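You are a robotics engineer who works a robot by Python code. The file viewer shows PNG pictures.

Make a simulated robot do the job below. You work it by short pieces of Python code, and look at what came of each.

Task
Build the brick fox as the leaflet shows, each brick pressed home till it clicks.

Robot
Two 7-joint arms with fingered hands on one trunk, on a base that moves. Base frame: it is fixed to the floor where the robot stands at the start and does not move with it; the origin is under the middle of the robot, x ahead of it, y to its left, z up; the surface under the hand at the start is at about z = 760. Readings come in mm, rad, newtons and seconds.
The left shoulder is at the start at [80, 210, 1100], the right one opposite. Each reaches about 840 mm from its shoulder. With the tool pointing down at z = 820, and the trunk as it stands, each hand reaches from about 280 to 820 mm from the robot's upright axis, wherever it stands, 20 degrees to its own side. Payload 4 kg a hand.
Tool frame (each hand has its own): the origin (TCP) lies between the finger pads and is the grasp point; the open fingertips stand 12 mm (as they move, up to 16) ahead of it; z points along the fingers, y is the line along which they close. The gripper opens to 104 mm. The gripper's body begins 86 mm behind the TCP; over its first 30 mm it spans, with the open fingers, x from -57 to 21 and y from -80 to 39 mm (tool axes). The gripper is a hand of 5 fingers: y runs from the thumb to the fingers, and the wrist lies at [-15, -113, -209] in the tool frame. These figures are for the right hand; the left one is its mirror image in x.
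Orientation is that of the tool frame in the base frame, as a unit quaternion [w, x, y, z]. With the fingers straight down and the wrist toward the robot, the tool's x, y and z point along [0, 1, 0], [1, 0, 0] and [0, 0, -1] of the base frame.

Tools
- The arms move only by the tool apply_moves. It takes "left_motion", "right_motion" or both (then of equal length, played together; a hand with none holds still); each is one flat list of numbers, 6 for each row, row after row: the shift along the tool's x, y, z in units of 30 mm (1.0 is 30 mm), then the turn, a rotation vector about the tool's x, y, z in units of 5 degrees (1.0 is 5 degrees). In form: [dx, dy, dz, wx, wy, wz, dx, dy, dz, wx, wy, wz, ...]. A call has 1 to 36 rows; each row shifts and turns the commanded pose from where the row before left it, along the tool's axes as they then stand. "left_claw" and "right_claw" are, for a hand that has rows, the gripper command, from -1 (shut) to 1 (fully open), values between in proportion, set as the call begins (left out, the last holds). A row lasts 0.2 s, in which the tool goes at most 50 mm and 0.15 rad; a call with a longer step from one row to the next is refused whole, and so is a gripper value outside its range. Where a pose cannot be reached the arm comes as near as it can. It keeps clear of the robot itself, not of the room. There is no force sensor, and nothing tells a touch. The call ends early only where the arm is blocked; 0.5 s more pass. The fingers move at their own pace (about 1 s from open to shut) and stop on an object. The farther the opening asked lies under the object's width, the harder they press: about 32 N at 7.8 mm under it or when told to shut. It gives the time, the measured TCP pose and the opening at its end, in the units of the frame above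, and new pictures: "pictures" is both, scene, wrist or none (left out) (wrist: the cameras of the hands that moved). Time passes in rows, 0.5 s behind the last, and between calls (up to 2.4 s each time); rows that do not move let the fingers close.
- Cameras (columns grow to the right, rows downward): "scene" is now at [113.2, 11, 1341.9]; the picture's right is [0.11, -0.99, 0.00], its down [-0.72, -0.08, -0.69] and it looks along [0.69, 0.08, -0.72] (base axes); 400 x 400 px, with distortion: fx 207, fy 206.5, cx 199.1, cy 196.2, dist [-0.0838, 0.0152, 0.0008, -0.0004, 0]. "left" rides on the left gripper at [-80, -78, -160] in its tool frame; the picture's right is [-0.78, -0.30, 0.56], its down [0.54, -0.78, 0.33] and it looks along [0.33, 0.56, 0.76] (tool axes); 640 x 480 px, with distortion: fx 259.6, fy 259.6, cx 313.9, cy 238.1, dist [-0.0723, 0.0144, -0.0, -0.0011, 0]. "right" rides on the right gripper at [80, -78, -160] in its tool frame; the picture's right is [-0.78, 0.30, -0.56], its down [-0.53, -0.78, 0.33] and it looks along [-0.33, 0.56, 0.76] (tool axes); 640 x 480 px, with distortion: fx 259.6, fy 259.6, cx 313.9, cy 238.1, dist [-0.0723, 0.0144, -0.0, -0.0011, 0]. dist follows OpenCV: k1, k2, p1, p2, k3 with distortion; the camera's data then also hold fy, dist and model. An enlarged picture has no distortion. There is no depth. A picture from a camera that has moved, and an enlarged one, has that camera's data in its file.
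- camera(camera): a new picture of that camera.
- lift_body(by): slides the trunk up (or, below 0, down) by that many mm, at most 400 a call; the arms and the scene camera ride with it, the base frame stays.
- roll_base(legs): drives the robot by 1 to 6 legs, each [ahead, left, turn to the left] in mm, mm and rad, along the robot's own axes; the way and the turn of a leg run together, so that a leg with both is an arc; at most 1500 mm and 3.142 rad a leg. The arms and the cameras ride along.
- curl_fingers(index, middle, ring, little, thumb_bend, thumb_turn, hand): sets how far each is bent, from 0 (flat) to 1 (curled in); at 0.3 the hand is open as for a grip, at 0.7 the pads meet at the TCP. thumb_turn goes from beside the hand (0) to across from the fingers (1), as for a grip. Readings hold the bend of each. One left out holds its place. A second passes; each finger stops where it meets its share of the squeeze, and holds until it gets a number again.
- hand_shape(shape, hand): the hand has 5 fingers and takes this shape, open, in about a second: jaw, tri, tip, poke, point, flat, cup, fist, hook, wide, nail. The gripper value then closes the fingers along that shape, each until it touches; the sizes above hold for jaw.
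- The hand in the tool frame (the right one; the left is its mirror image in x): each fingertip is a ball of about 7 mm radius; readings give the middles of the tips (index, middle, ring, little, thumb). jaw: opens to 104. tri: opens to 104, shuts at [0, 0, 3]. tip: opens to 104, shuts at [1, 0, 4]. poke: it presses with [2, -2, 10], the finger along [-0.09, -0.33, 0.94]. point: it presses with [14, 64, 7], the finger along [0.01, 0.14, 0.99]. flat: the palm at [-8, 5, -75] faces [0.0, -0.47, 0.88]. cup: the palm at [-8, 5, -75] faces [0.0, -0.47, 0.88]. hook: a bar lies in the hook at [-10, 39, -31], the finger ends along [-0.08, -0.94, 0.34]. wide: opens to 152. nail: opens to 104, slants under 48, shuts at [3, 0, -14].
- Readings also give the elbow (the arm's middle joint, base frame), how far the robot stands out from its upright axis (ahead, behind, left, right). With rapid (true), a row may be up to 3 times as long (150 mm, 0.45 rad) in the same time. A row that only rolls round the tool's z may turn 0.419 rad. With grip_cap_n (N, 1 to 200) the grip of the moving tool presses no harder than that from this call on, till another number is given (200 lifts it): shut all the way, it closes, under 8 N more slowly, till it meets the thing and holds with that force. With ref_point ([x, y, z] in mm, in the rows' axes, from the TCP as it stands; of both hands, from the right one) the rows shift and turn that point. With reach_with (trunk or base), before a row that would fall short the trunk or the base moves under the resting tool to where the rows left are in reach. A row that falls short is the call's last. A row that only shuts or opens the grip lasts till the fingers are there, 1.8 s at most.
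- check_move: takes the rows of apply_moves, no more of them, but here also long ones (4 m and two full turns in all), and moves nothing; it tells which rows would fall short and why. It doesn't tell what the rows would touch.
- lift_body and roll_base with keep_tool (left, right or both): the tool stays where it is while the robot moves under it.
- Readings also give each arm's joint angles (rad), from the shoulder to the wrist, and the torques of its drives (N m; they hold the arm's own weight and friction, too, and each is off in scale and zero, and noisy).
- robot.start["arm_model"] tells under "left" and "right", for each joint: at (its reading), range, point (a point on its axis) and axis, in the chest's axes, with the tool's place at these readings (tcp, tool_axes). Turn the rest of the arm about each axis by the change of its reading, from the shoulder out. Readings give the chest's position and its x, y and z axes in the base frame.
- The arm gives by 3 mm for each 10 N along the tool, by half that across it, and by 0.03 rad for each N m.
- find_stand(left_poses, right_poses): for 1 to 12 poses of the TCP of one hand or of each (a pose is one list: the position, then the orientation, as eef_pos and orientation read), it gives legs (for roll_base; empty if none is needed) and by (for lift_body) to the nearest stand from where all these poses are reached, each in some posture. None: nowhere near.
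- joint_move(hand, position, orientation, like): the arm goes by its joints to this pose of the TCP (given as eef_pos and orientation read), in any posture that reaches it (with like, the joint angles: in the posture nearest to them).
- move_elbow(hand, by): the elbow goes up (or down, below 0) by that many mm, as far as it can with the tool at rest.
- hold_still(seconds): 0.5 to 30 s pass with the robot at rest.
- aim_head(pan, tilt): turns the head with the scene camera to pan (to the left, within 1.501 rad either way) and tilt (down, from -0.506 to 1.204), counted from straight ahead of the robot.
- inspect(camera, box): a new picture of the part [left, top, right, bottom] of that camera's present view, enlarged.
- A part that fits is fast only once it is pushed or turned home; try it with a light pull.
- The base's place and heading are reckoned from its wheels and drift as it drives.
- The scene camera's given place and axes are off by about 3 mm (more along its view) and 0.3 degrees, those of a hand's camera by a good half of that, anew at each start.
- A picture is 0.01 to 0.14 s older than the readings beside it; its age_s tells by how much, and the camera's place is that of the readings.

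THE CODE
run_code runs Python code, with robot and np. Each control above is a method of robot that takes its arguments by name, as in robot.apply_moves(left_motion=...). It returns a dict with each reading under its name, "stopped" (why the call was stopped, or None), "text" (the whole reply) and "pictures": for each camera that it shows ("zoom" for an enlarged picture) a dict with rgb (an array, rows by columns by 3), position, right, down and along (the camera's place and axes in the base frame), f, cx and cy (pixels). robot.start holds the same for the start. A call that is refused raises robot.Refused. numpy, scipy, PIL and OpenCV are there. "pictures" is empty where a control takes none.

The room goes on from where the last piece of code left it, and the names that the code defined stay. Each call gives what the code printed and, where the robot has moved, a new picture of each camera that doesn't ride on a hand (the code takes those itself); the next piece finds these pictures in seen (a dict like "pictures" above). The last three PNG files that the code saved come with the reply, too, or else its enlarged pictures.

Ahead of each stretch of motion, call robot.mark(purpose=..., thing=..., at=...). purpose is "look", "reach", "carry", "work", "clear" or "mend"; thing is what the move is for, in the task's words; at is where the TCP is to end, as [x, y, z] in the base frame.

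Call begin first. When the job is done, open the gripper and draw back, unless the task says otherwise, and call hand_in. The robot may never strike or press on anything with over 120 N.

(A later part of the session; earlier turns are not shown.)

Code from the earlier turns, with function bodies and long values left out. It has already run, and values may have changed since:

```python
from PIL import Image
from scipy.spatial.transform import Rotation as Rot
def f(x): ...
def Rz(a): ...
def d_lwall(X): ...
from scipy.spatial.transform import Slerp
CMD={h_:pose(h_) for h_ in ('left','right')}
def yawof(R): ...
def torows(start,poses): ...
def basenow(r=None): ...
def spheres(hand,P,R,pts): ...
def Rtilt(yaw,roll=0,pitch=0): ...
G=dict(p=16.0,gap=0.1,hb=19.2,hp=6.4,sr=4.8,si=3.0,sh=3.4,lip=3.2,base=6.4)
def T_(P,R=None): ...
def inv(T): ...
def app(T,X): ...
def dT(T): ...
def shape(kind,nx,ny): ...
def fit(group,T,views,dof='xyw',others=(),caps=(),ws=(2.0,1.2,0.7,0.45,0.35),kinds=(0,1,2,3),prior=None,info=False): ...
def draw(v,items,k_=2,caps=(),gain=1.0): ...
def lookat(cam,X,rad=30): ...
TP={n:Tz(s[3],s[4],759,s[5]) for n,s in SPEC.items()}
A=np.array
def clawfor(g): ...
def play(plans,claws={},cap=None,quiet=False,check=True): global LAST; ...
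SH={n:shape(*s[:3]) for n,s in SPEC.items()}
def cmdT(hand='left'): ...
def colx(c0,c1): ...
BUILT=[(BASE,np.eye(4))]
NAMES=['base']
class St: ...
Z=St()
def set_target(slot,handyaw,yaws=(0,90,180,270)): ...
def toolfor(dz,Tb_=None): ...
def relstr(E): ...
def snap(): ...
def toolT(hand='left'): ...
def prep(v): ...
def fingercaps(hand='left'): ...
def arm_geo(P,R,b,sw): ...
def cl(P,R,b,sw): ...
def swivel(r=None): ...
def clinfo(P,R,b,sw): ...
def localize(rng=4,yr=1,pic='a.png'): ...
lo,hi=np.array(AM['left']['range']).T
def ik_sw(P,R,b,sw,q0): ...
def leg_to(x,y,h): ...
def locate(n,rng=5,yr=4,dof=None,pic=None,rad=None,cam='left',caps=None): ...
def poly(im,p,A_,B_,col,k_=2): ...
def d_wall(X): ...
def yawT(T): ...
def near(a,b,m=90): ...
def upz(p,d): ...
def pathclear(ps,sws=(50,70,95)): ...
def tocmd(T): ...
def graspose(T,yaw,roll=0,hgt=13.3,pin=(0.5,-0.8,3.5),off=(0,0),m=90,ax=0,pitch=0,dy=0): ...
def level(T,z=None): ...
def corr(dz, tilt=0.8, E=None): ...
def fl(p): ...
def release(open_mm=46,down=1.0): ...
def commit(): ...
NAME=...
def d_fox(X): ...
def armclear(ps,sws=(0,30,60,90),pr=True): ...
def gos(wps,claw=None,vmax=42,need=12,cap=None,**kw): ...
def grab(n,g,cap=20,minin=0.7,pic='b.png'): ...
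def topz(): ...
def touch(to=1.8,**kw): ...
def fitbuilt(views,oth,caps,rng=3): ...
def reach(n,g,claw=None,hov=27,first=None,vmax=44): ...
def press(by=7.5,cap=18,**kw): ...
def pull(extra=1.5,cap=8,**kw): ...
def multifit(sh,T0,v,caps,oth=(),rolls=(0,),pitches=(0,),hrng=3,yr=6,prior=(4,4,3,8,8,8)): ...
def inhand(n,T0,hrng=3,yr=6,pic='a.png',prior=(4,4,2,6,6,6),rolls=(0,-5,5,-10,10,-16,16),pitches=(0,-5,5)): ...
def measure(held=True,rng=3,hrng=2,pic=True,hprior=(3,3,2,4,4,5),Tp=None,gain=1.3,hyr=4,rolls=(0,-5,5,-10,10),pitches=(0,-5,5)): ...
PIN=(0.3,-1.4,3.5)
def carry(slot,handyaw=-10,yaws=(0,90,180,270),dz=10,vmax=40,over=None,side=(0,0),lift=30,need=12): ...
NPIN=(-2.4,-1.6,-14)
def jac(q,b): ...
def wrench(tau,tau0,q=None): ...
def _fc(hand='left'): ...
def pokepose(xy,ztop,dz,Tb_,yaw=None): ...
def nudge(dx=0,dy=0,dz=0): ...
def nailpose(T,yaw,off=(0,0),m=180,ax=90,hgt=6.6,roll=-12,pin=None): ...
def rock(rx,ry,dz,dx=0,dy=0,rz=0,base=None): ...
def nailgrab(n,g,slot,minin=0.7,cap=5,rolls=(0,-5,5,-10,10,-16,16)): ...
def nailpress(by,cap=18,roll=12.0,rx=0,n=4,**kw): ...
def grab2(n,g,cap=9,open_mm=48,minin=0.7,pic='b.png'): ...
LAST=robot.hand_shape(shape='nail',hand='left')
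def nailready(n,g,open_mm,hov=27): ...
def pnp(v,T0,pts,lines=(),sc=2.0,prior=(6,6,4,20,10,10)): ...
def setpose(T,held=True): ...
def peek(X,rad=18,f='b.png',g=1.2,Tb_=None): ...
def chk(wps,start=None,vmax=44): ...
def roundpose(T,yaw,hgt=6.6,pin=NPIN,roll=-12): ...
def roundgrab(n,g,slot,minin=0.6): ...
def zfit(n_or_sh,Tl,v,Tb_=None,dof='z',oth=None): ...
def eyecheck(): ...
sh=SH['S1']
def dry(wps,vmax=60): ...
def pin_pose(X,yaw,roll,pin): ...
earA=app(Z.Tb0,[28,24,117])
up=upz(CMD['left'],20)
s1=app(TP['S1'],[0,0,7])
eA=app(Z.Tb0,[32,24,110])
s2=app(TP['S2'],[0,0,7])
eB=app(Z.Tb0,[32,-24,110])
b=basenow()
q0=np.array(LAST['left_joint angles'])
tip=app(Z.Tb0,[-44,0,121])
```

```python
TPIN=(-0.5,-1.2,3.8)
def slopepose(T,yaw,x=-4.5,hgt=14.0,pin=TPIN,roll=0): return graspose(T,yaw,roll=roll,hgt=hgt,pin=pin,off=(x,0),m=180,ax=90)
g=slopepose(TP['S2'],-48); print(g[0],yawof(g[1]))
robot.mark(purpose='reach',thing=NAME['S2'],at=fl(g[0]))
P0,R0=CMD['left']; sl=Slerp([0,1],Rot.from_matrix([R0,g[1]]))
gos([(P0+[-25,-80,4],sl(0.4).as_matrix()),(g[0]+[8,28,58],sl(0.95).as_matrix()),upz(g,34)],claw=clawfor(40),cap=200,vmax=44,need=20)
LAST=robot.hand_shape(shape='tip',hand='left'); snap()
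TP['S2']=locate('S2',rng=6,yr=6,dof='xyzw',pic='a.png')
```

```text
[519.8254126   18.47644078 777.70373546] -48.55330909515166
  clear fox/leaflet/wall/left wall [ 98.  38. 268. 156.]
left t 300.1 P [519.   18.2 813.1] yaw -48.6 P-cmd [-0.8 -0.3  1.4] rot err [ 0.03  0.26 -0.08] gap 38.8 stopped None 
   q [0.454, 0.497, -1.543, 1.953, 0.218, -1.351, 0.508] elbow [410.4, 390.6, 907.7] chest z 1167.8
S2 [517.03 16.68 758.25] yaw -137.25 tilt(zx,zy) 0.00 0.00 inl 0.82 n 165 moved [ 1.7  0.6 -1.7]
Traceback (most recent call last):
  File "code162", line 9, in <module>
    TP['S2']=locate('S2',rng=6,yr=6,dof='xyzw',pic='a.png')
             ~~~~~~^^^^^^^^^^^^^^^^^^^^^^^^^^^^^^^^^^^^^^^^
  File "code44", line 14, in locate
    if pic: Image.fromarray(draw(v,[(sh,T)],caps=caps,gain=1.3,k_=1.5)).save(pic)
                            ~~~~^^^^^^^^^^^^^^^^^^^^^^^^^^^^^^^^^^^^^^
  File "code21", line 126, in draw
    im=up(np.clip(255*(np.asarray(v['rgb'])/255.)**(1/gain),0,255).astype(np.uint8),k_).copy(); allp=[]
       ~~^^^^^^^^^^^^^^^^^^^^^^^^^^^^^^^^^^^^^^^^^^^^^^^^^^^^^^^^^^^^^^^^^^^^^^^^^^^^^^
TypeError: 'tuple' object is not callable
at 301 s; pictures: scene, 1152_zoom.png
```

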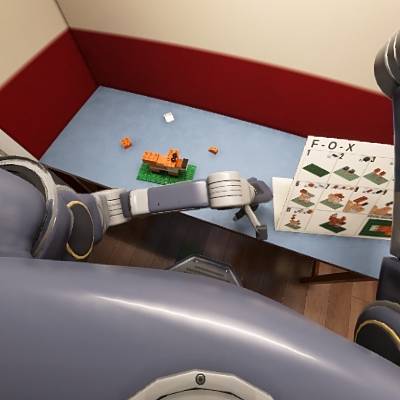

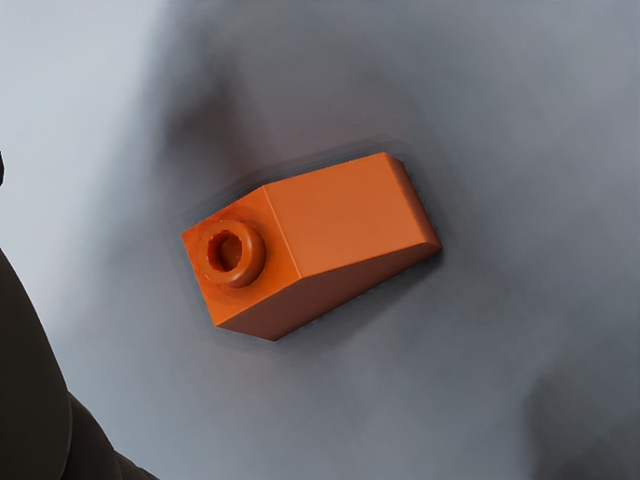

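```python
import cv2, types, builtins
def up(im,k=2): return cv2.resize(np.asarray(im),None,fx=k,fy=k,interpolation=cv2.INTER_CUBIC)
import dis
used={}
for nme,f in list(globals().items()):
    if isinstance(f,types.FunctionType) and f.__globals__ is globals():
        st=[f.__code__]
        while st:
            co=st.pop(); st+=[c for c in co.co_consts if isinstance(c,types.CodeType)]
            for ins in dis.get_instructions(co):
                if ins.opname=='LOAD_GLOBAL' and ins.argval in ('a','b','h','C','Q','sh','T','T2','tip','s1','s2','eA','eB','earA','pts','lines','keep','v','im','g','g0','d','c','c1','c2','ex','ey','p1','p2','E2','old','q','q0','r','sl','h_','ps','wp','Hn','H2','Th','Tt','tips','tp','caps','ob','iB','Tl','n','dof','seq','roll','X','P','R','e','Xs','sw','nm','yw','b0','y','ok','f','Tw','P0','R0','E','chk','dry','rock','peek','pnp','st','used'): used.setdefault(ins.argval,set()).add(nme)
print(used)
TP['S2']=locate('S2',rng=6,yr=6,dof='xyzw',pic='a.png')
```

```text
{'rock': {'nailpress'}}
S2 [516.79 16.66 758.60] yaw -137.20 tilt(zx,zy) 0.00 0.00 inl 0.83 n 165 moved [ 1.5  0.6 -1.3]
at 301 s; pictures: a.png
```

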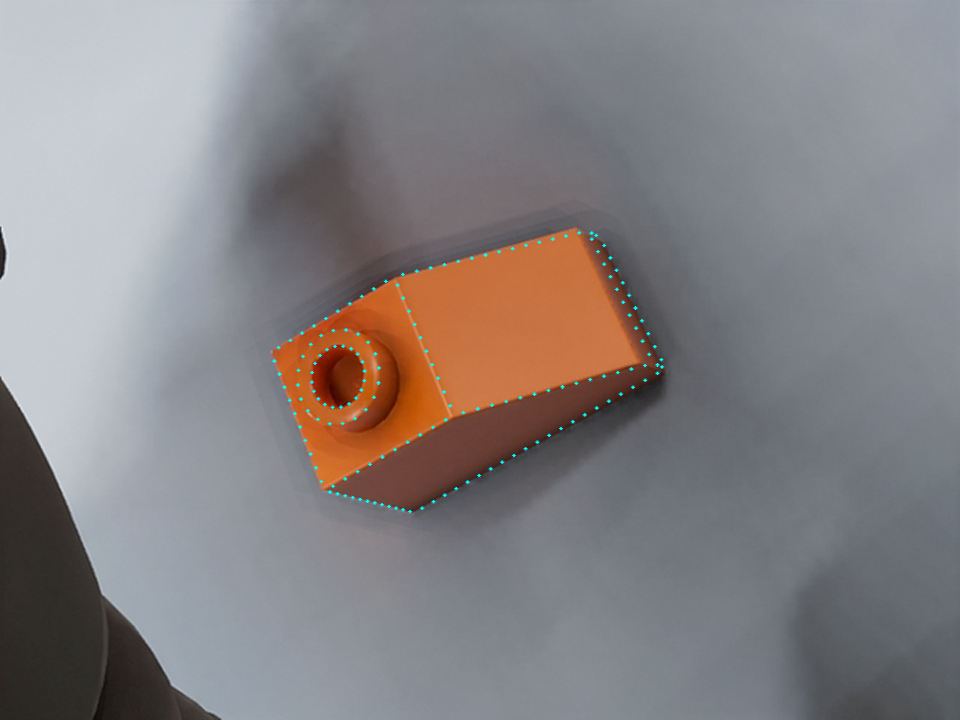

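```python
v=locate.v; caps=fingercaps(); print(G); best=None
for lip in (3.2,4.5,5.5,6.15,7,8):
    G['lip']=lip; s_=shape('slope',2,1)
    T=fit(s_,TP['S2'],[v],'xyzw',caps=caps,ws=(1.0,0.7,0.5,0.35,0.3,0.3)); print(lip,dT(T),fit.q)
    if best is None or (fit.q['inl'],-fit.q['med'])>best[0]: best=((fit.q['inl'],-fit.q['med']),lip,T,s_)
G['lip']=best[1]; SH['S1']=shape('slope',2,1); SH['S2']=shape('slope',2,1); SH['WS']=shape('slope',2,2); TP['S2']=best[2]
Image.fromarray(draw(v,[(SH['S2'],TP['S2'])],caps=caps,gain=1.3,k_=1.5)).save('a.png')
```

```text
{'p': 16.0, 'gap': 0.25, 'hb': 19.0, 'hp': 6.15, 'sr': 4.6, 'si': 3.0, 'sh': 4.2, 'lip': 3.2, 'base': 6.15}
3.2 [516.93 16.67 758.35] yaw -137.23 tilt(zx,zy) 0.00 0.00 {'n': 165, 'inl': 0.84, 'med': 0.074, 'sd': [0.4, 0.05, 0.7, 0.32]}
4.5 [517.02 16.69 758.18] yaw -137.32 tilt(zx,zy) 0.00 0.00 {'n': 167, 'inl': 0.88, 'med': 0.061, 'sd': [0.33, 0.04, 0.59, 0.28]}
5.5 [517.07 16.75 758.03] yaw -137.71 tilt(zx,zy) 0.00 0.00 {'n': 165, 'inl': 0.93, 'med': 0.051, 'sd': [0.35, 0.04, 0.61, 0.26]}
6.15 [516.99 16.79 758.12] yaw -138.09 tilt(zx,zy) 0.00 0.00 {'n': 167, 'inl': 0.98, 'med': 0.041, 'sd': [0.3, 0.04, 0.53, 0.24]}
7 [516.97 16.83 758.09] yaw -138.42 tilt(zx,zy) 0.00 0.00 {'n': 167, 'inl': 0.98, 'med': 0.034, 'sd': [0.29, 0.04, 0.52, 0.22]}
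8 [516.76 16.85 758.38] yaw -138.68 tilt(zx,zy) 0.00 0.00 {'n': 167, 'inl': 0.96, 'med': 0.048, 'sd': [0.31, 0.04, 0.55, 0.26]}
at 301 s; pictures: a.png
```

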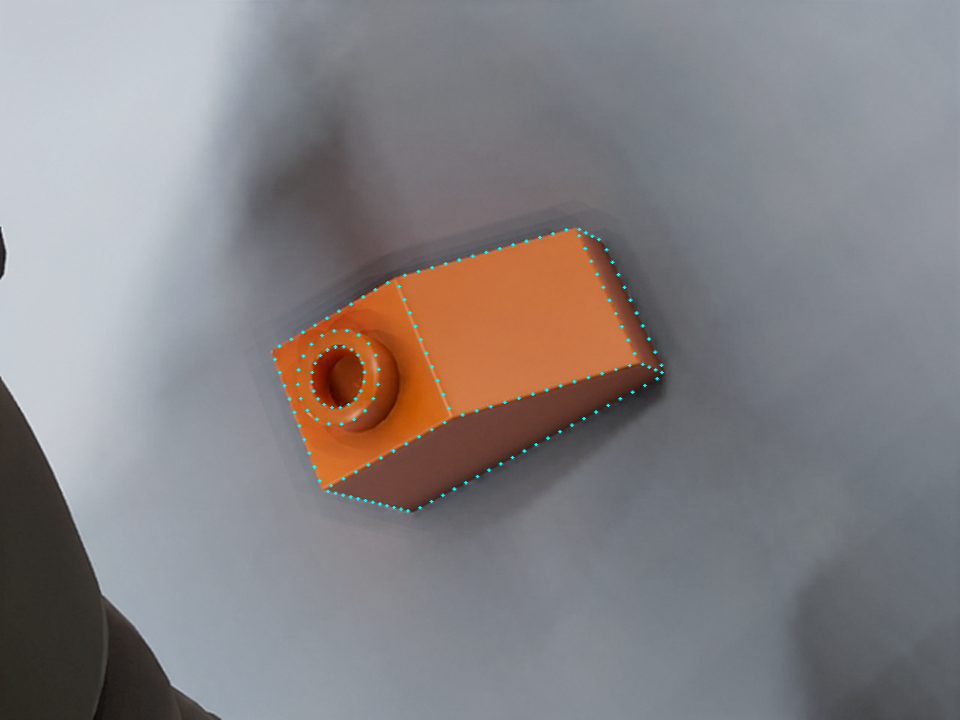

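```python
G['lip']=6.6; SH['S1']=shape('slope',2,1); SH['S2']=shape('slope',2,1); SH['WS']=shape('slope',2,2)
def tipsrel(T,n=1):
    tp=app(inv(T)@Z.tT,np.array(LAST['left_fingertips'])[[0,4]]); print('tips in part frame',tp.round(1).tolist(),'mid',tp.mean(0).round(1)); return tp
g=slopepose(tocmd(TP['S2']),-48); d=CMD['left'][0][2]-g[0][2]
play({'left':[upz(g,d*0.75),upz(g,d*0.45),upz(g,d*0.15),g]},{'left':clawfor(30)},cap=200,quiet=True); snap(); print(LAST['left_finger_gap'],np.array(LAST['left_fingertips']))
TP['S2']=locate('S2',rng=3,yr=2,dof='xyzw',pic='a.png',rad=28); tp=tipsrel(TP['S2'])
```

```text
36.0 [[ -1.   21.3   2.3]
 [  8.9  -3.7 -48.6]
 [ 25.2  -6.5 -56.8]
 [ 35.8  -7.9 -62.7]
 [  0.3 -22.3   2.2]]
S2 [516.57 15.98 759.19] yaw -138.09 tilt(zx,zy) 0.00 0.00 inl 0.99 n 149 moved [-0.4 -0.9  1.1]
tips in part frame [[-4.3, 24.0, 15.1], [-5.7, -19.6, 15.3]] mid [-5.   2.2 15.2]
at 302 s; pictures: scene, a.png
```

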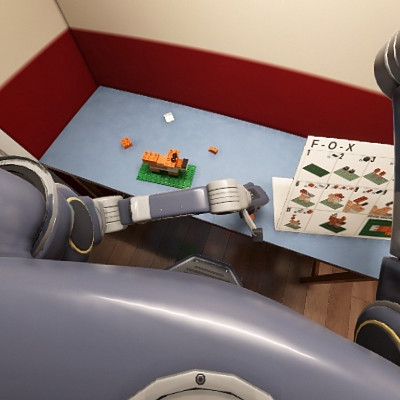

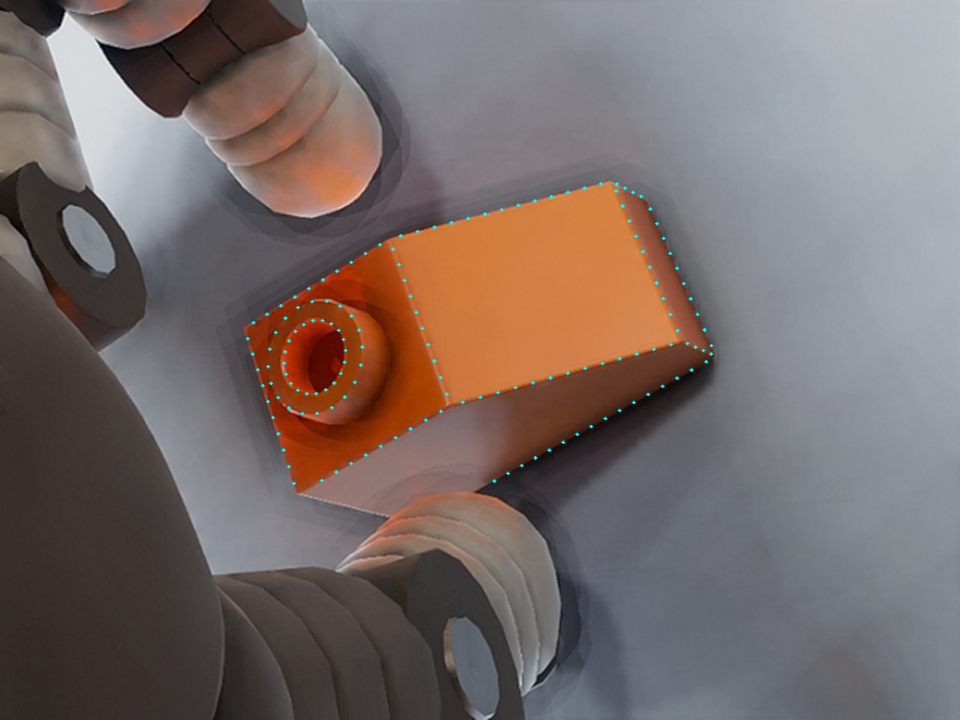

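```python
Tw=tocmd(TP['S2']); g=(CMD['left'][0]+Tw[:3,:3]@A([0.6,-1.5,-1.0]),CMD['left'][1])
play({'left':[g]},quiet=True)
play({'left':[g]},{'left':-1},cap=8); 
q=inhand('S2',Tw); tp=tipsrel(Z.tT@Z.H)
```

```text
left t 304.6 P [519.7  19.5 775.6] yaw -48.1 P-cmd [-1.7 -0.9  1. ] rot err [-0.04  0.11  0.27] gap 11.2 stopped None 
   q [0.567, 0.435, -1.658, 1.874, 0.157, -1.23, 0.483] elbow [388.9, 393.9, 898.7] chest z 1167.8
  held [513.41 16.57 758.79] yaw -141.76 tilt(zx,zy) 1.96 0.13 inl 0.99 in tool [-4.71 -3.04 16.27] tips [[-1.5, 10.6, 3.8], [8.9, -4.4, -51.9], [0.1, -15.9, 2.6]]
tips in part frame [[-3.8, 13.2, 12.8], [-3.7, -13.3, 13.6]] mid [-3.8 -0.1 13.2]
at 305 s; pictures: scene, a.png
```

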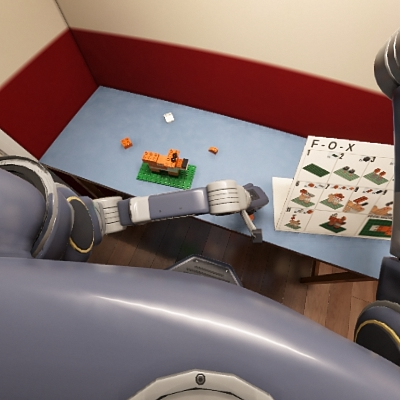

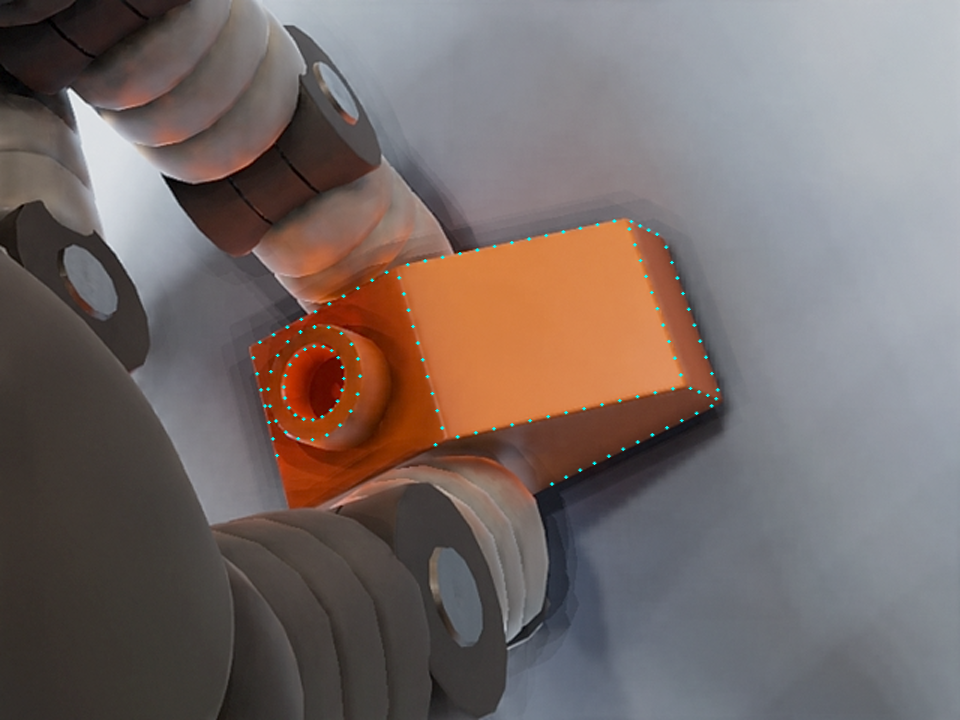

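```python
Z.Tb=Z.Tb0.copy()
carry('earB',yaws=(0,),dz=12,side=(0,-1.5),need=20)
E=measure()
```

```text
clear fox/leaflet/wall/left wall [ 98.  44. 298. 160.]
left t 307.8 P [594.3 293.1 890.7] yaw 2.3 P-cmd [-1.2  0.9  0.3] rot err [-0.31  0.1  -0.08] gap 12.3 stopped None 
   q [1.326, 0.351, -1.466, 2.311, 0.106, -1.712, 0.429] elbow [298.2, 422.5, 887.8] chest z 1169.5
  OFFSET dx -0.41 dy 2.63 dz 13.02 | rx -1.09 ry -0.31 yaw 5.49  inl (0.86, 0.93) sd [0.3, 0.22, 0.5]
     slip dx 0.91 dy 0.09 dz 1.26 | rx -1.33 ry 0.52 yaw 5.61 | plate by cmd [614.43 319.63 760.19] yaw -91.16 tilt(zx,zy) 0.27 -0.82
at 308 s; pictures: scene, a.png
```

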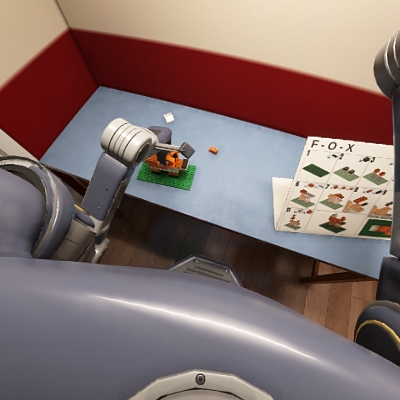

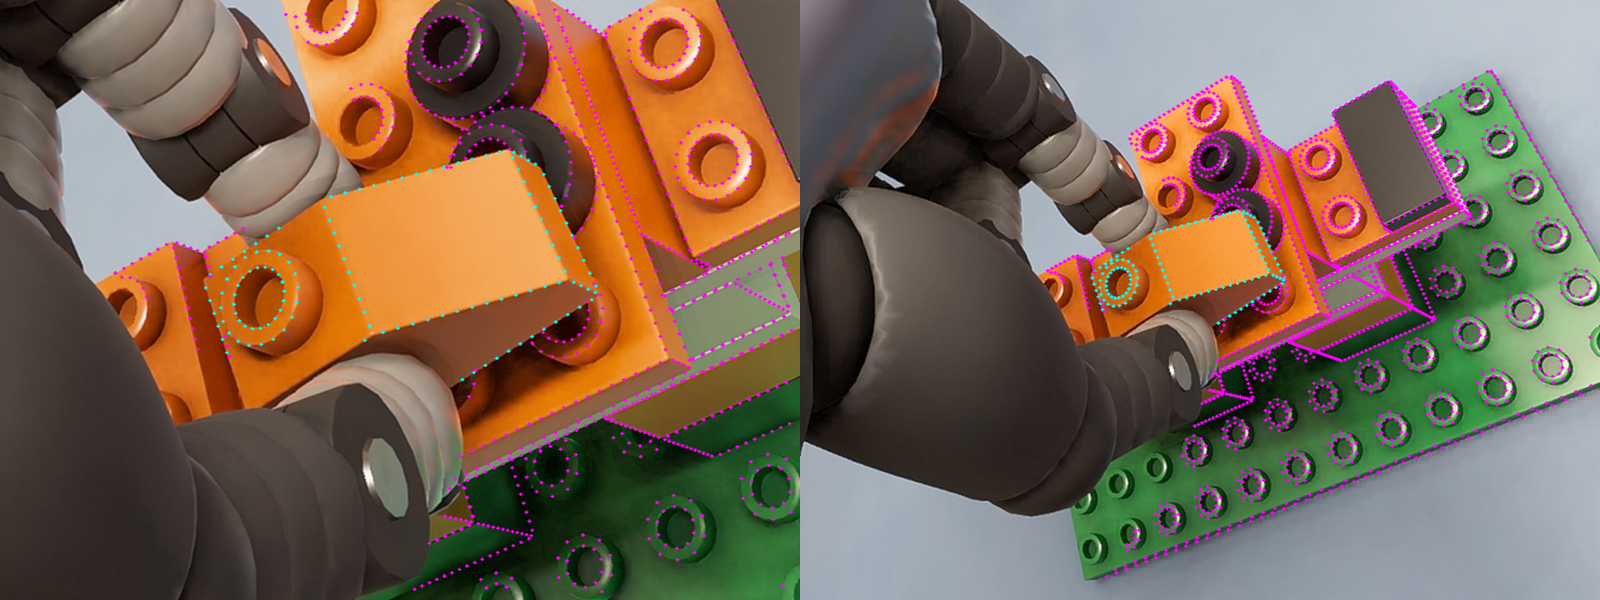

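```python
ey=Rz(np.radians(yawT(Z.Tb0)))@A([0,1.,0])
c1=corr(11.0,tilt=1); c2=corr(7.5,tilt=1)
play({'left':[(c1[0]-0.7*ey,c1[1]),(c2[0]-0.7*ey,c2[1])]},quiet=True)
E=measure()
if E[1,3]<0.1 and abs(E[0,3])<1.5 and abs(yawT(E))<2:
    c1=corr(6.0,tilt=1); c2=corr(5.0,tilt=1)
    play({'left':[(c1[0]-0.5*ey,c1[1]),(c2[0]-0.1*ey,c2[1])]},quiet=True); print(LAST['left_joint torques'])
    E=measure(pic='b.png')
```

```text
OFFSET dx 1.03 dy -1.50 dz 7.32 | rx 0.02 ry 0.21 yaw -0.50  inl (0.83, 0.93) sd [0.3, 0.2, 0.47]
     slip dx -0.13 dy -0.18 dz 0.08 | rx -0.07 ry 0.13 yaw -0.65 | plate by cmd [615.16 320.54 760.42] yaw -91.28 tilt(zx,zy) 0.28 -0.78
[-1.02, 2.54, 2.6, 5.31, -0.24, 0.75, 0.22]
  OFFSET dx -1.32 dy 0.07 dz 5.10 | rx 0.00 ry 0.35 yaw 0.11  inl (0.83, 0.93) sd [0.32, 0.21, 0.5]
     slip dx -0.03 dy -0.01 dz 0.03 | rx 0.05 ry 0.16 yaw 0.07 | plate by cmd [615.04 318.86 760.23] yaw -91.32 tilt(zx,zy) 0.24 -0.59
at 309 s; pictures: scene, a.png, b.png
```

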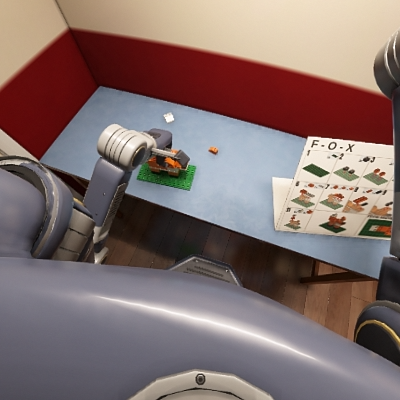

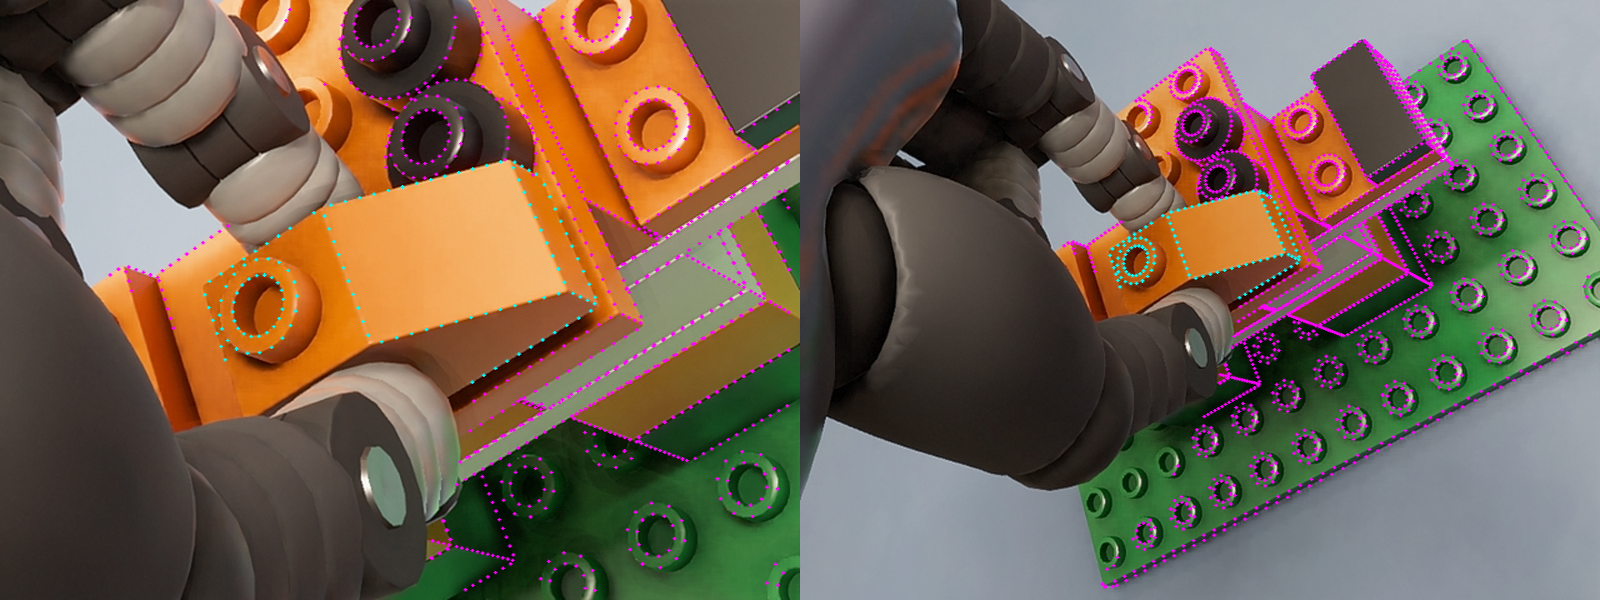

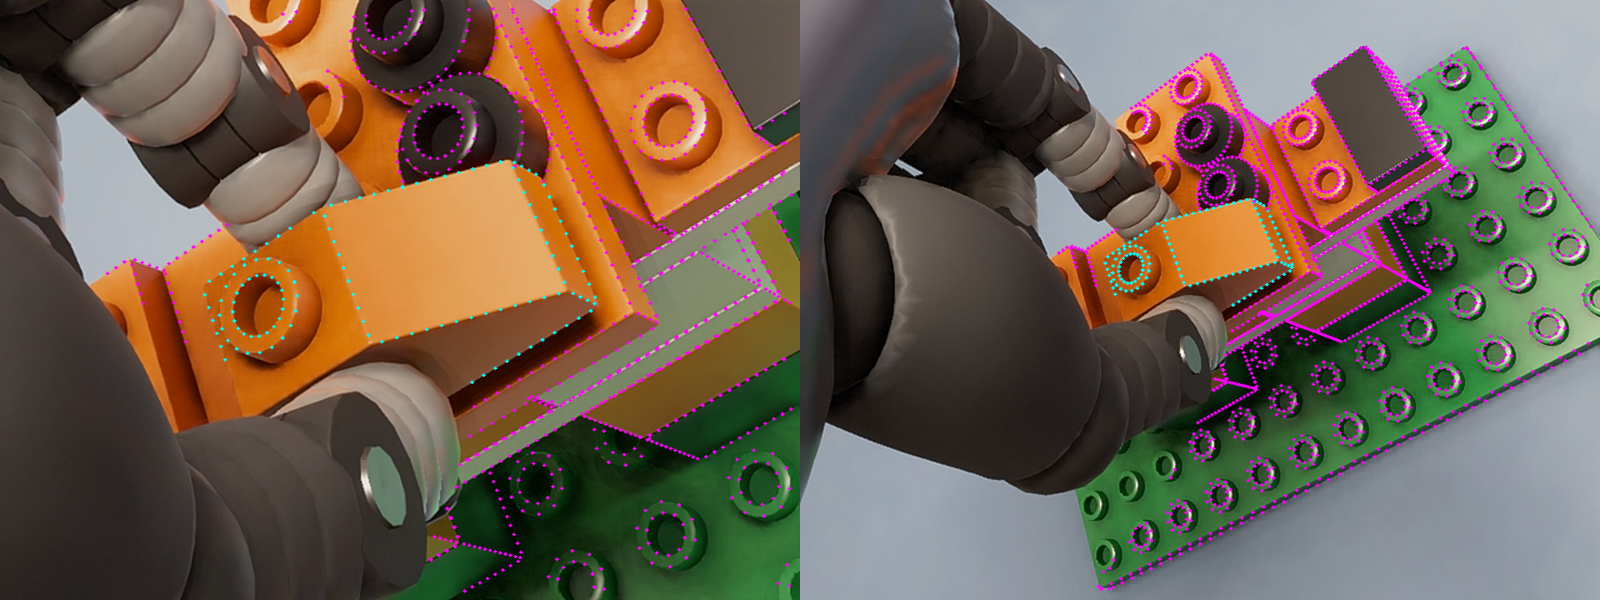

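```python
robot.mark(purpose='work',thing='press '+NAME[Z.n]+' home',at=fl(corr(0)[0])); Z.zfree=Z.Tbc[2,3]
play({'left':[nudge(0.55,-0.05,-0.2),nudge(0.55,-0.05,-0.9)]},quiet=True); print(LAST['left_joint torques'])
E=measure()
```

```text
[-0.51, 2.57, 2.7, 4.62, -0.24, 0.93, 0.23]
  OFFSET dx -0.60 dy -0.03 dz 4.97 | rx -0.06 ry 0.26 yaw 0.07  inl (0.83, 0.94) sd [0.32, 0.21, 0.49]
     slip dx 0.02 dy -0.01 dz 0.03 | rx -0.06 ry -0.10 yaw -0.01 | plate by cmd [615.08 318.99 759.49] yaw -91.29 tilt(zx,zy) 0.24 -0.57
at 310 s; pictures: scene, a.png
```

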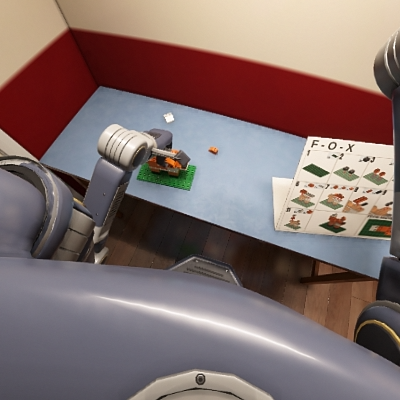

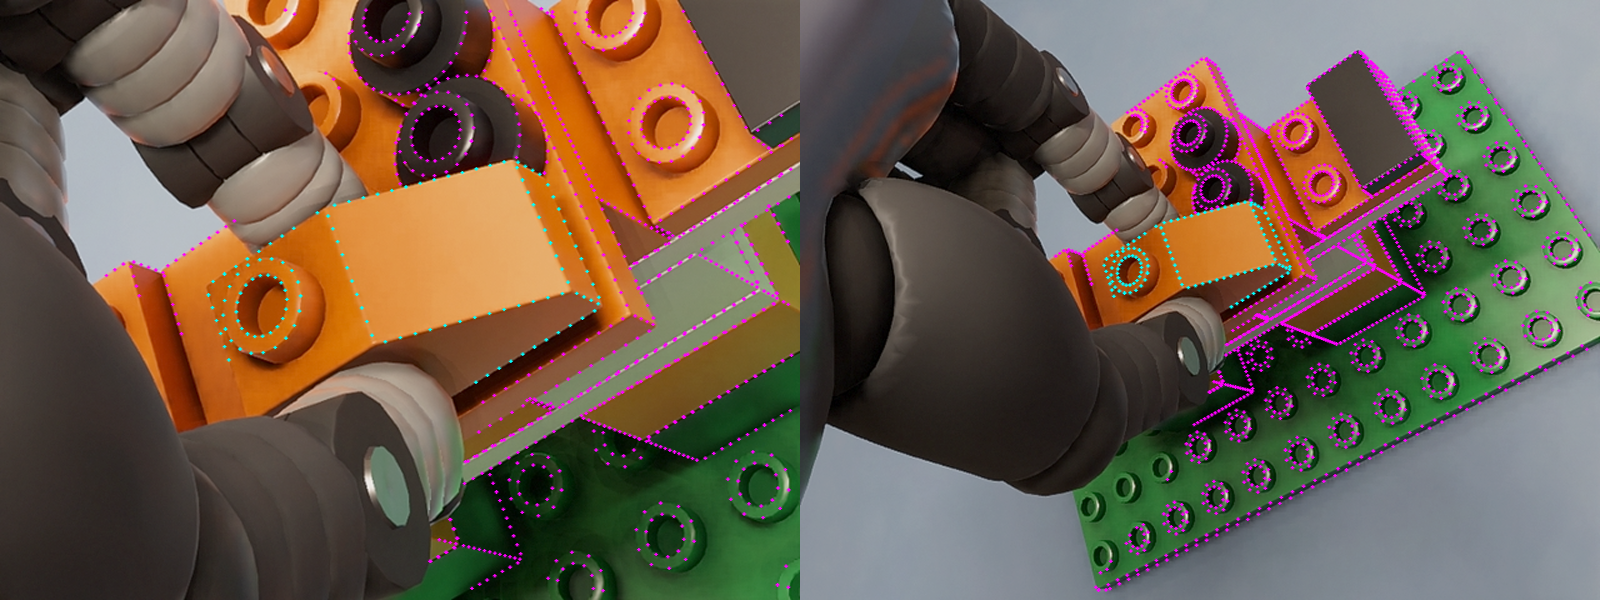

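```python
play({'left':[nudge(0.35,0,-1.0),nudge(0.4,0,-2.6)]},quiet=True); print(LAST['left_joint torques'])
E=measure(); print('squeeze',Z.zfree-Z.Tbc[2,3])
```

```text
[-0.85, 2.31, 2.4, 4.48, -0.04, 0.51, 0.18]
  OFFSET dx -0.10 dy 0.10 dz 2.95 | rx 0.64 ry -0.64 yaw 0.05  inl (0.83, 0.94) sd [0.31, 0.21, 0.47]
     slip dx 0.05 dy 0.30 dz 0.26 | rx 0.66 ry -0.91 yaw -0.20 | plate by cmd [615.30 318.93 759.16] yaw -91.48 tilt(zx,zy) 0.27 -0.57
squeeze 1.0729017415205817
at 311 s; pictures: scene, a.png
```

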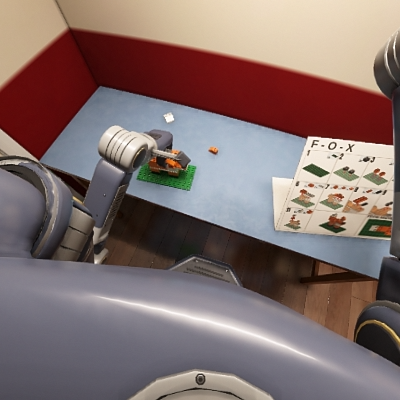

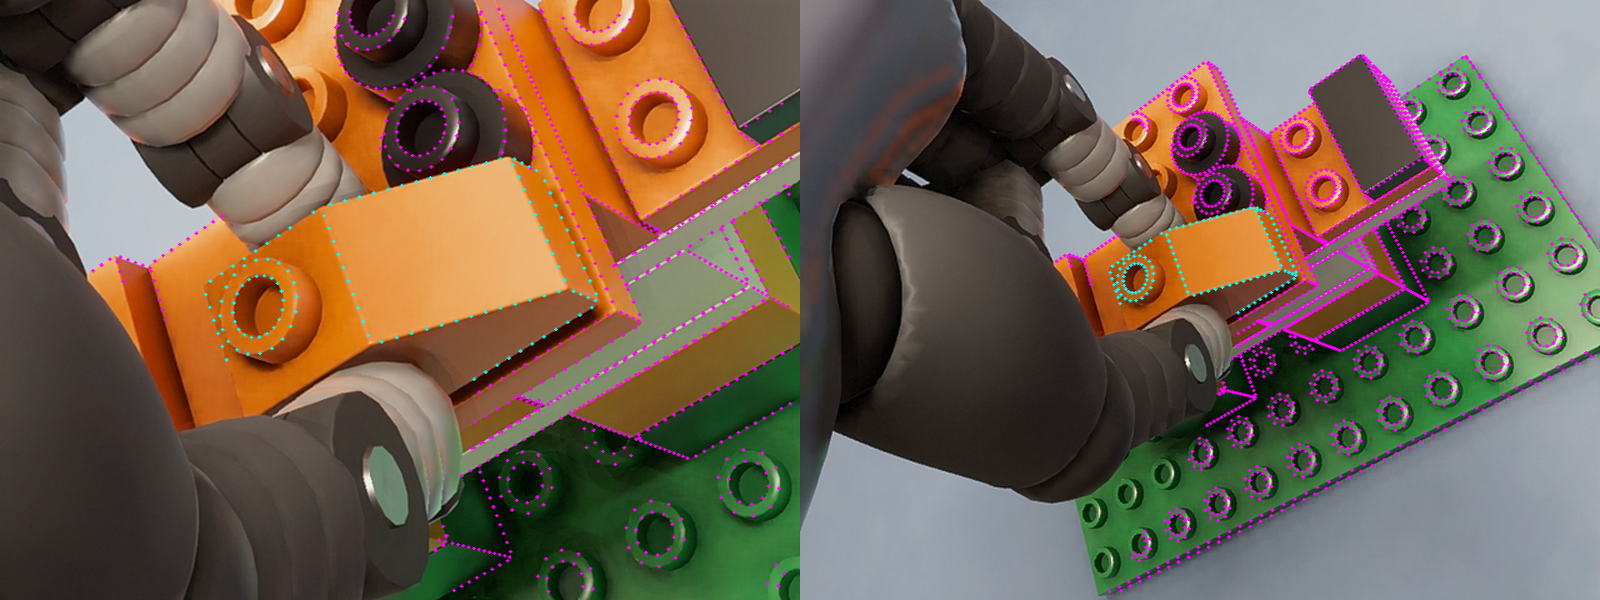

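```python
play({'left':[rock(0,0.8,-2.2),rock(0,1.6,-4.5),rock(0,2.2,-6.8)]},{'left':-1},cap=13,quiet=True); print(LAST['left_joint torques'])
E=measure(hrng=3); print('squeeze',Z.zfree-Z.Tbc[2,3]); tp=tipsrel(Z.Th)
v=peek([38,-26,106],rad=22)
```

```text
[-0.88, 2.83, 0.91, 0.72, 0.65, -0.8, 0.07]
  OFFSET dx -0.06 dy 0.13 dz 1.18 | rx -0.33 ry -1.01 yaw -0.97  inl (0.84, 0.95) sd [0.31, 0.23, 0.43]
     slip dx 0.47 dy -0.14 dz 0.58 | rx -1.39 ry -2.17 yaw -1.11 | plate by cmd [614.41 319.19 754.76] yaw -91.57 tilt(zx,zy) 0.70 -0.99
squeeze 5.472246385604649
tips in part frame [[-2.9, 12.4, 10.8], [-3.3, -12.9, 12.3]] mid [-3.1 -0.2 11.5]
at 312 s; pictures: scene, a.png, b.png
```

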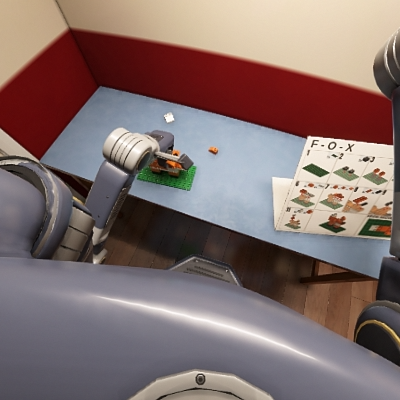

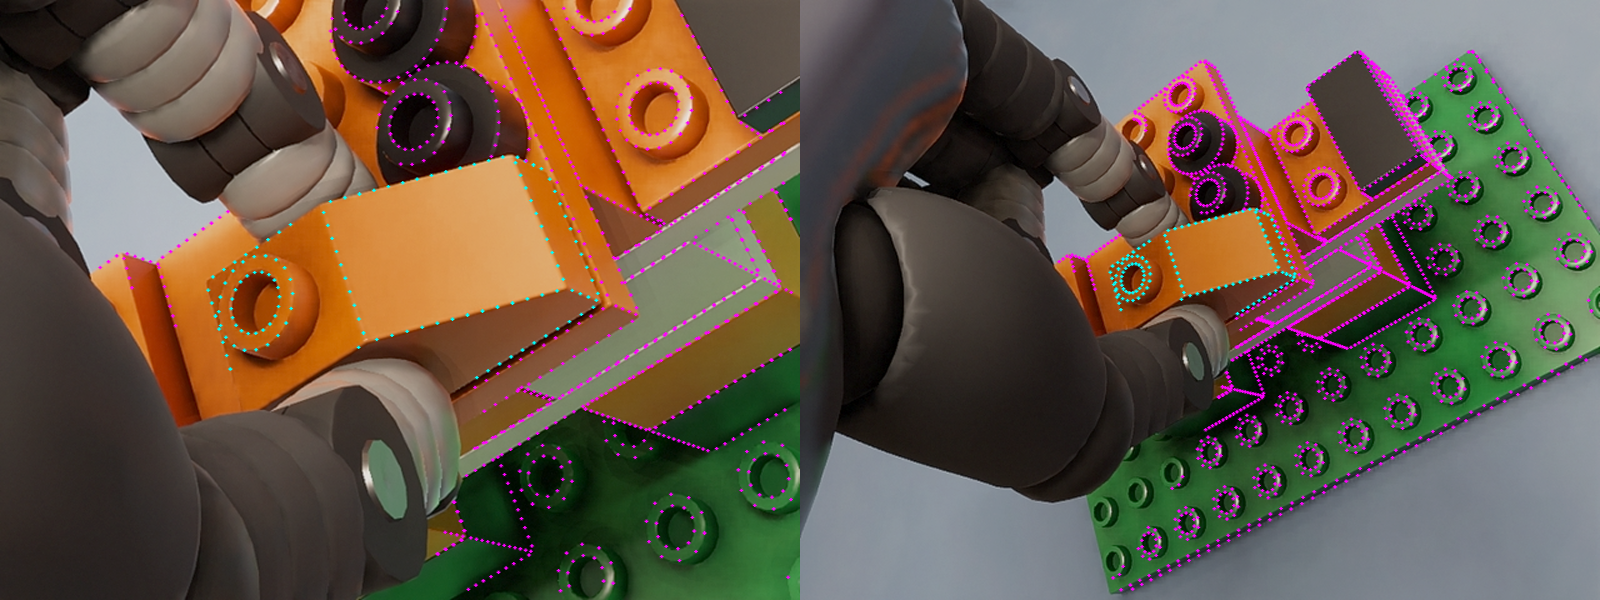

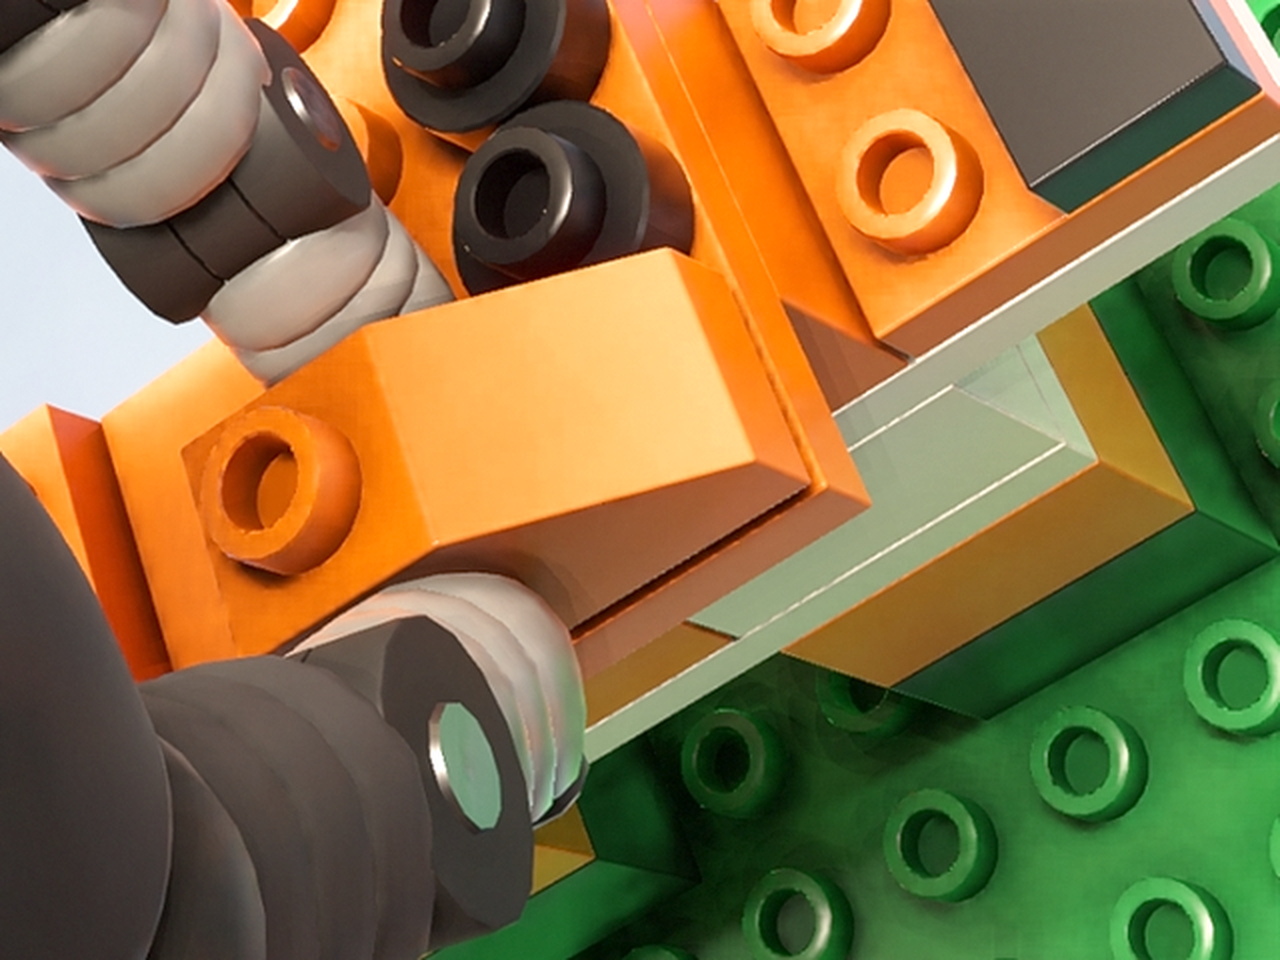

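```python
play({'left':[rock(0,1.2,-1.3,rz=0.4),rock(0,2.4,-2.7,rz=0.8)]},{'left':-1},cap=15,quiet=True); print(LAST['left_joint torques'])
E=measure(hrng=3); print('squeeze',Z.zfree-Z.Tbc[2,3]); tp=tipsrel(Z.Th)
v=peek([38,-26,106],rad=22)
```

```text
[-3.32, 0.37, -1.23, -1.69, 2.33, -1.38, 0.02]
  OFFSET dx -0.29 dy -0.00 dz 0.40 | rx 0.56 ry 0.50 yaw -3.24  inl (0.81, 0.93) sd [0.31, 0.24, 0.46]
     slip dx 4.89 dy -2.30 dz -0.57 | rx 1.01 ry -0.89 yaw -4.28 | plate by cmd [612.78 313.59 752.09] yaw -92.74 tilt(zx,zy) 0.66 -0.97
squeeze 8.1405864934992
tips in part frame [[-1.5, 13.0, 10.9], [-4.7, -11.3, 11.3]] mid [-3.1  0.9 11.1]
at 312 s; pictures: scene, a.png, b.png
```

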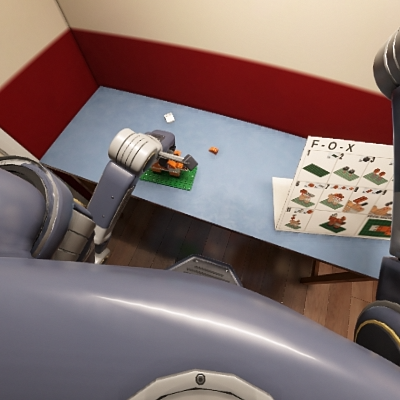

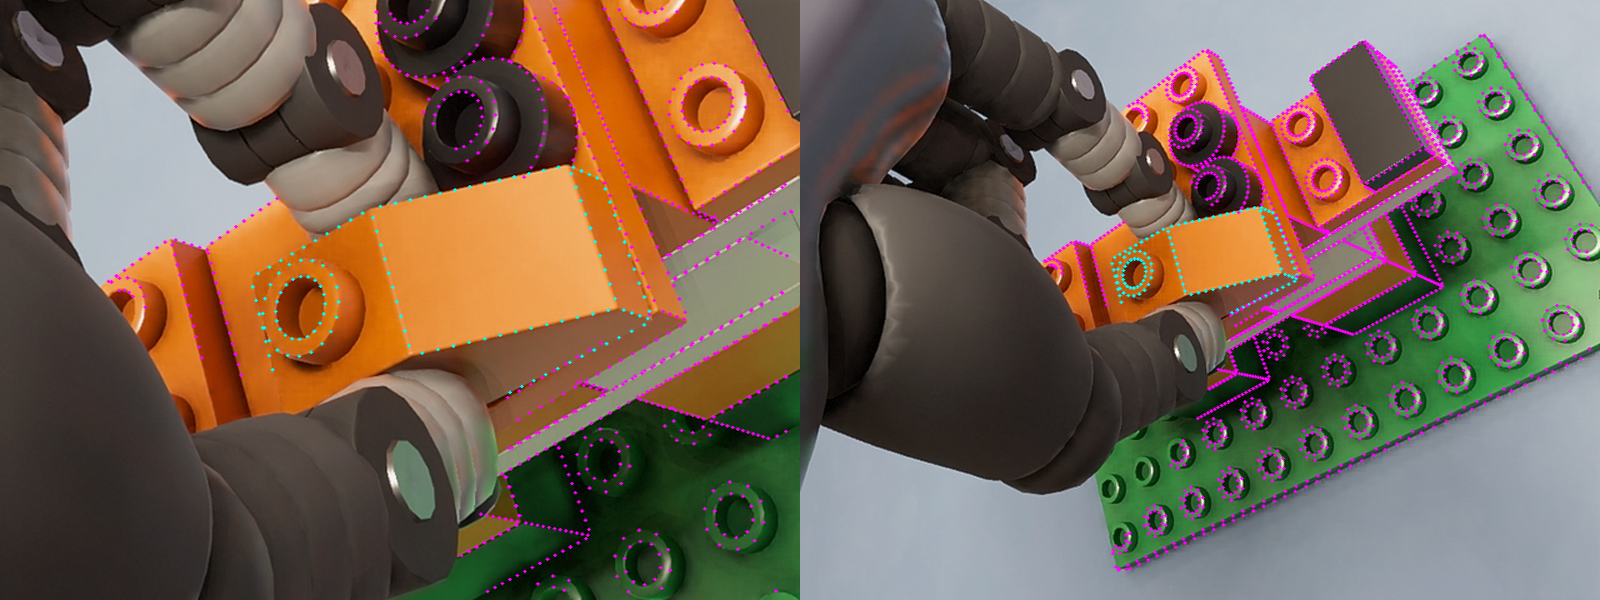

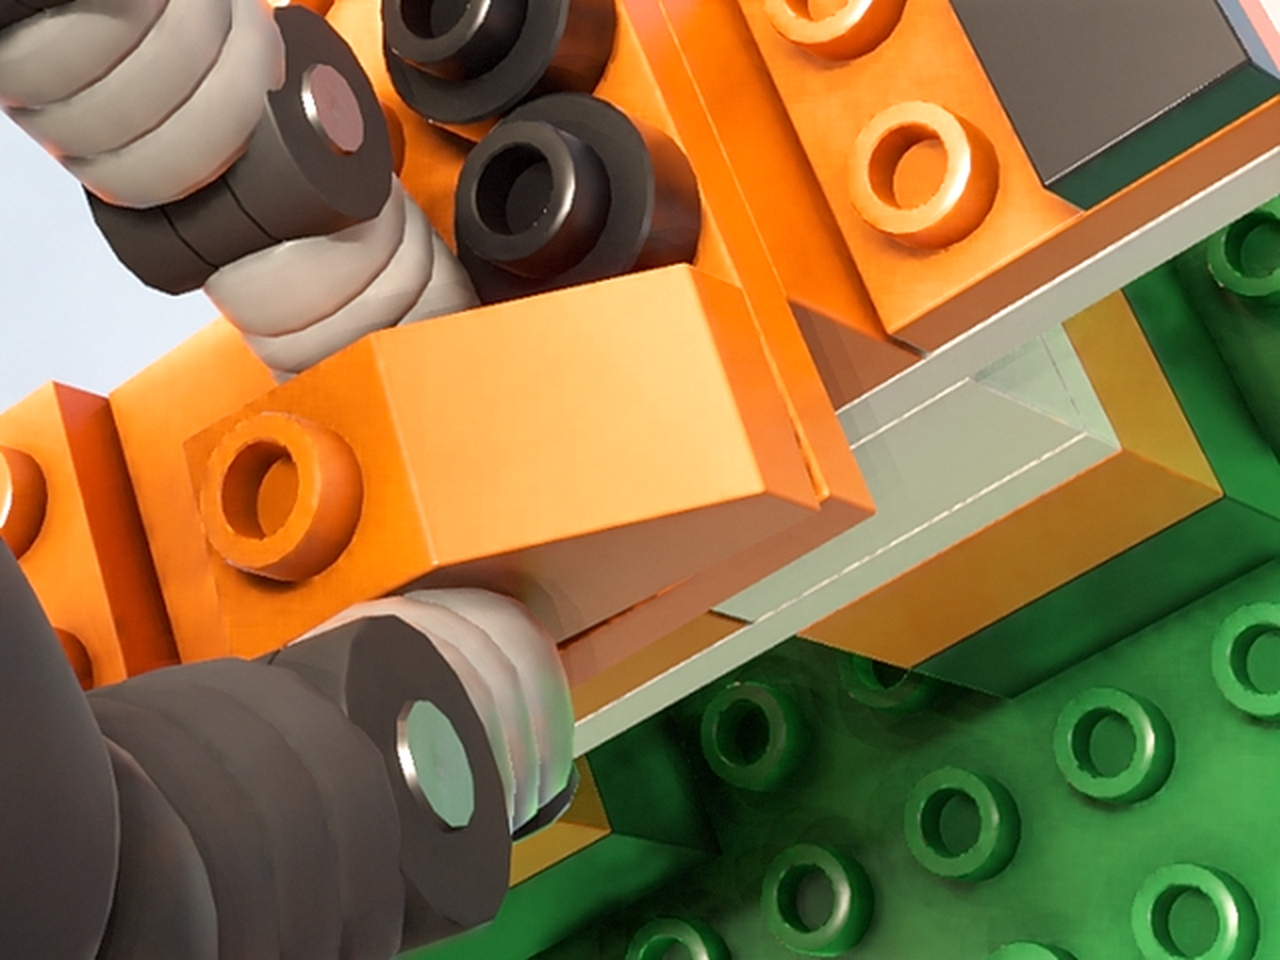

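```python
d=Z.zfree-Z.Tbc[2,3]
play({'left':[nudge(0,0,d*0.3),nudge(0,0,d*0.65),nudge(0,0,d*0.95)]},{'left':-1},cap=6,quiet=True); print(LAST['left_joint torques'])
E=measure(hrng=6,rng=6); print('squeeze',Z.zfree-Z.Tbc[2,3]); tp=tipsrel(Z.Th)
v=peek([38,-26,106],rad=22)
```

```text
[-0.98, 2.46, 2.61, 4.35, -0.28, 0.49, 0.16]
  OFFSET dx -0.16 dy 0.06 dz 0.34 | rx 2.43 ry 0.60 yaw -0.45  inl (0.84, 0.94) sd [0.28, 0.26, 0.43]
     slip dx -5.31 dy 0.68 dz -0.51 | rx 2.86 ry 0.19 yaw 3.28 | plate by cmd [615.50 319.01 759.91] yaw -92.27 tilt(zx,zy) -0.34 -0.90
squeeze 0.3198958682432931
tips in part frame [[-3.3, 12.9, 11.8], [-4.8, -12.9, 12.7]] mid [-4.  -0.  12.2]
at 313 s; pictures: scene, a.png, b.png
```

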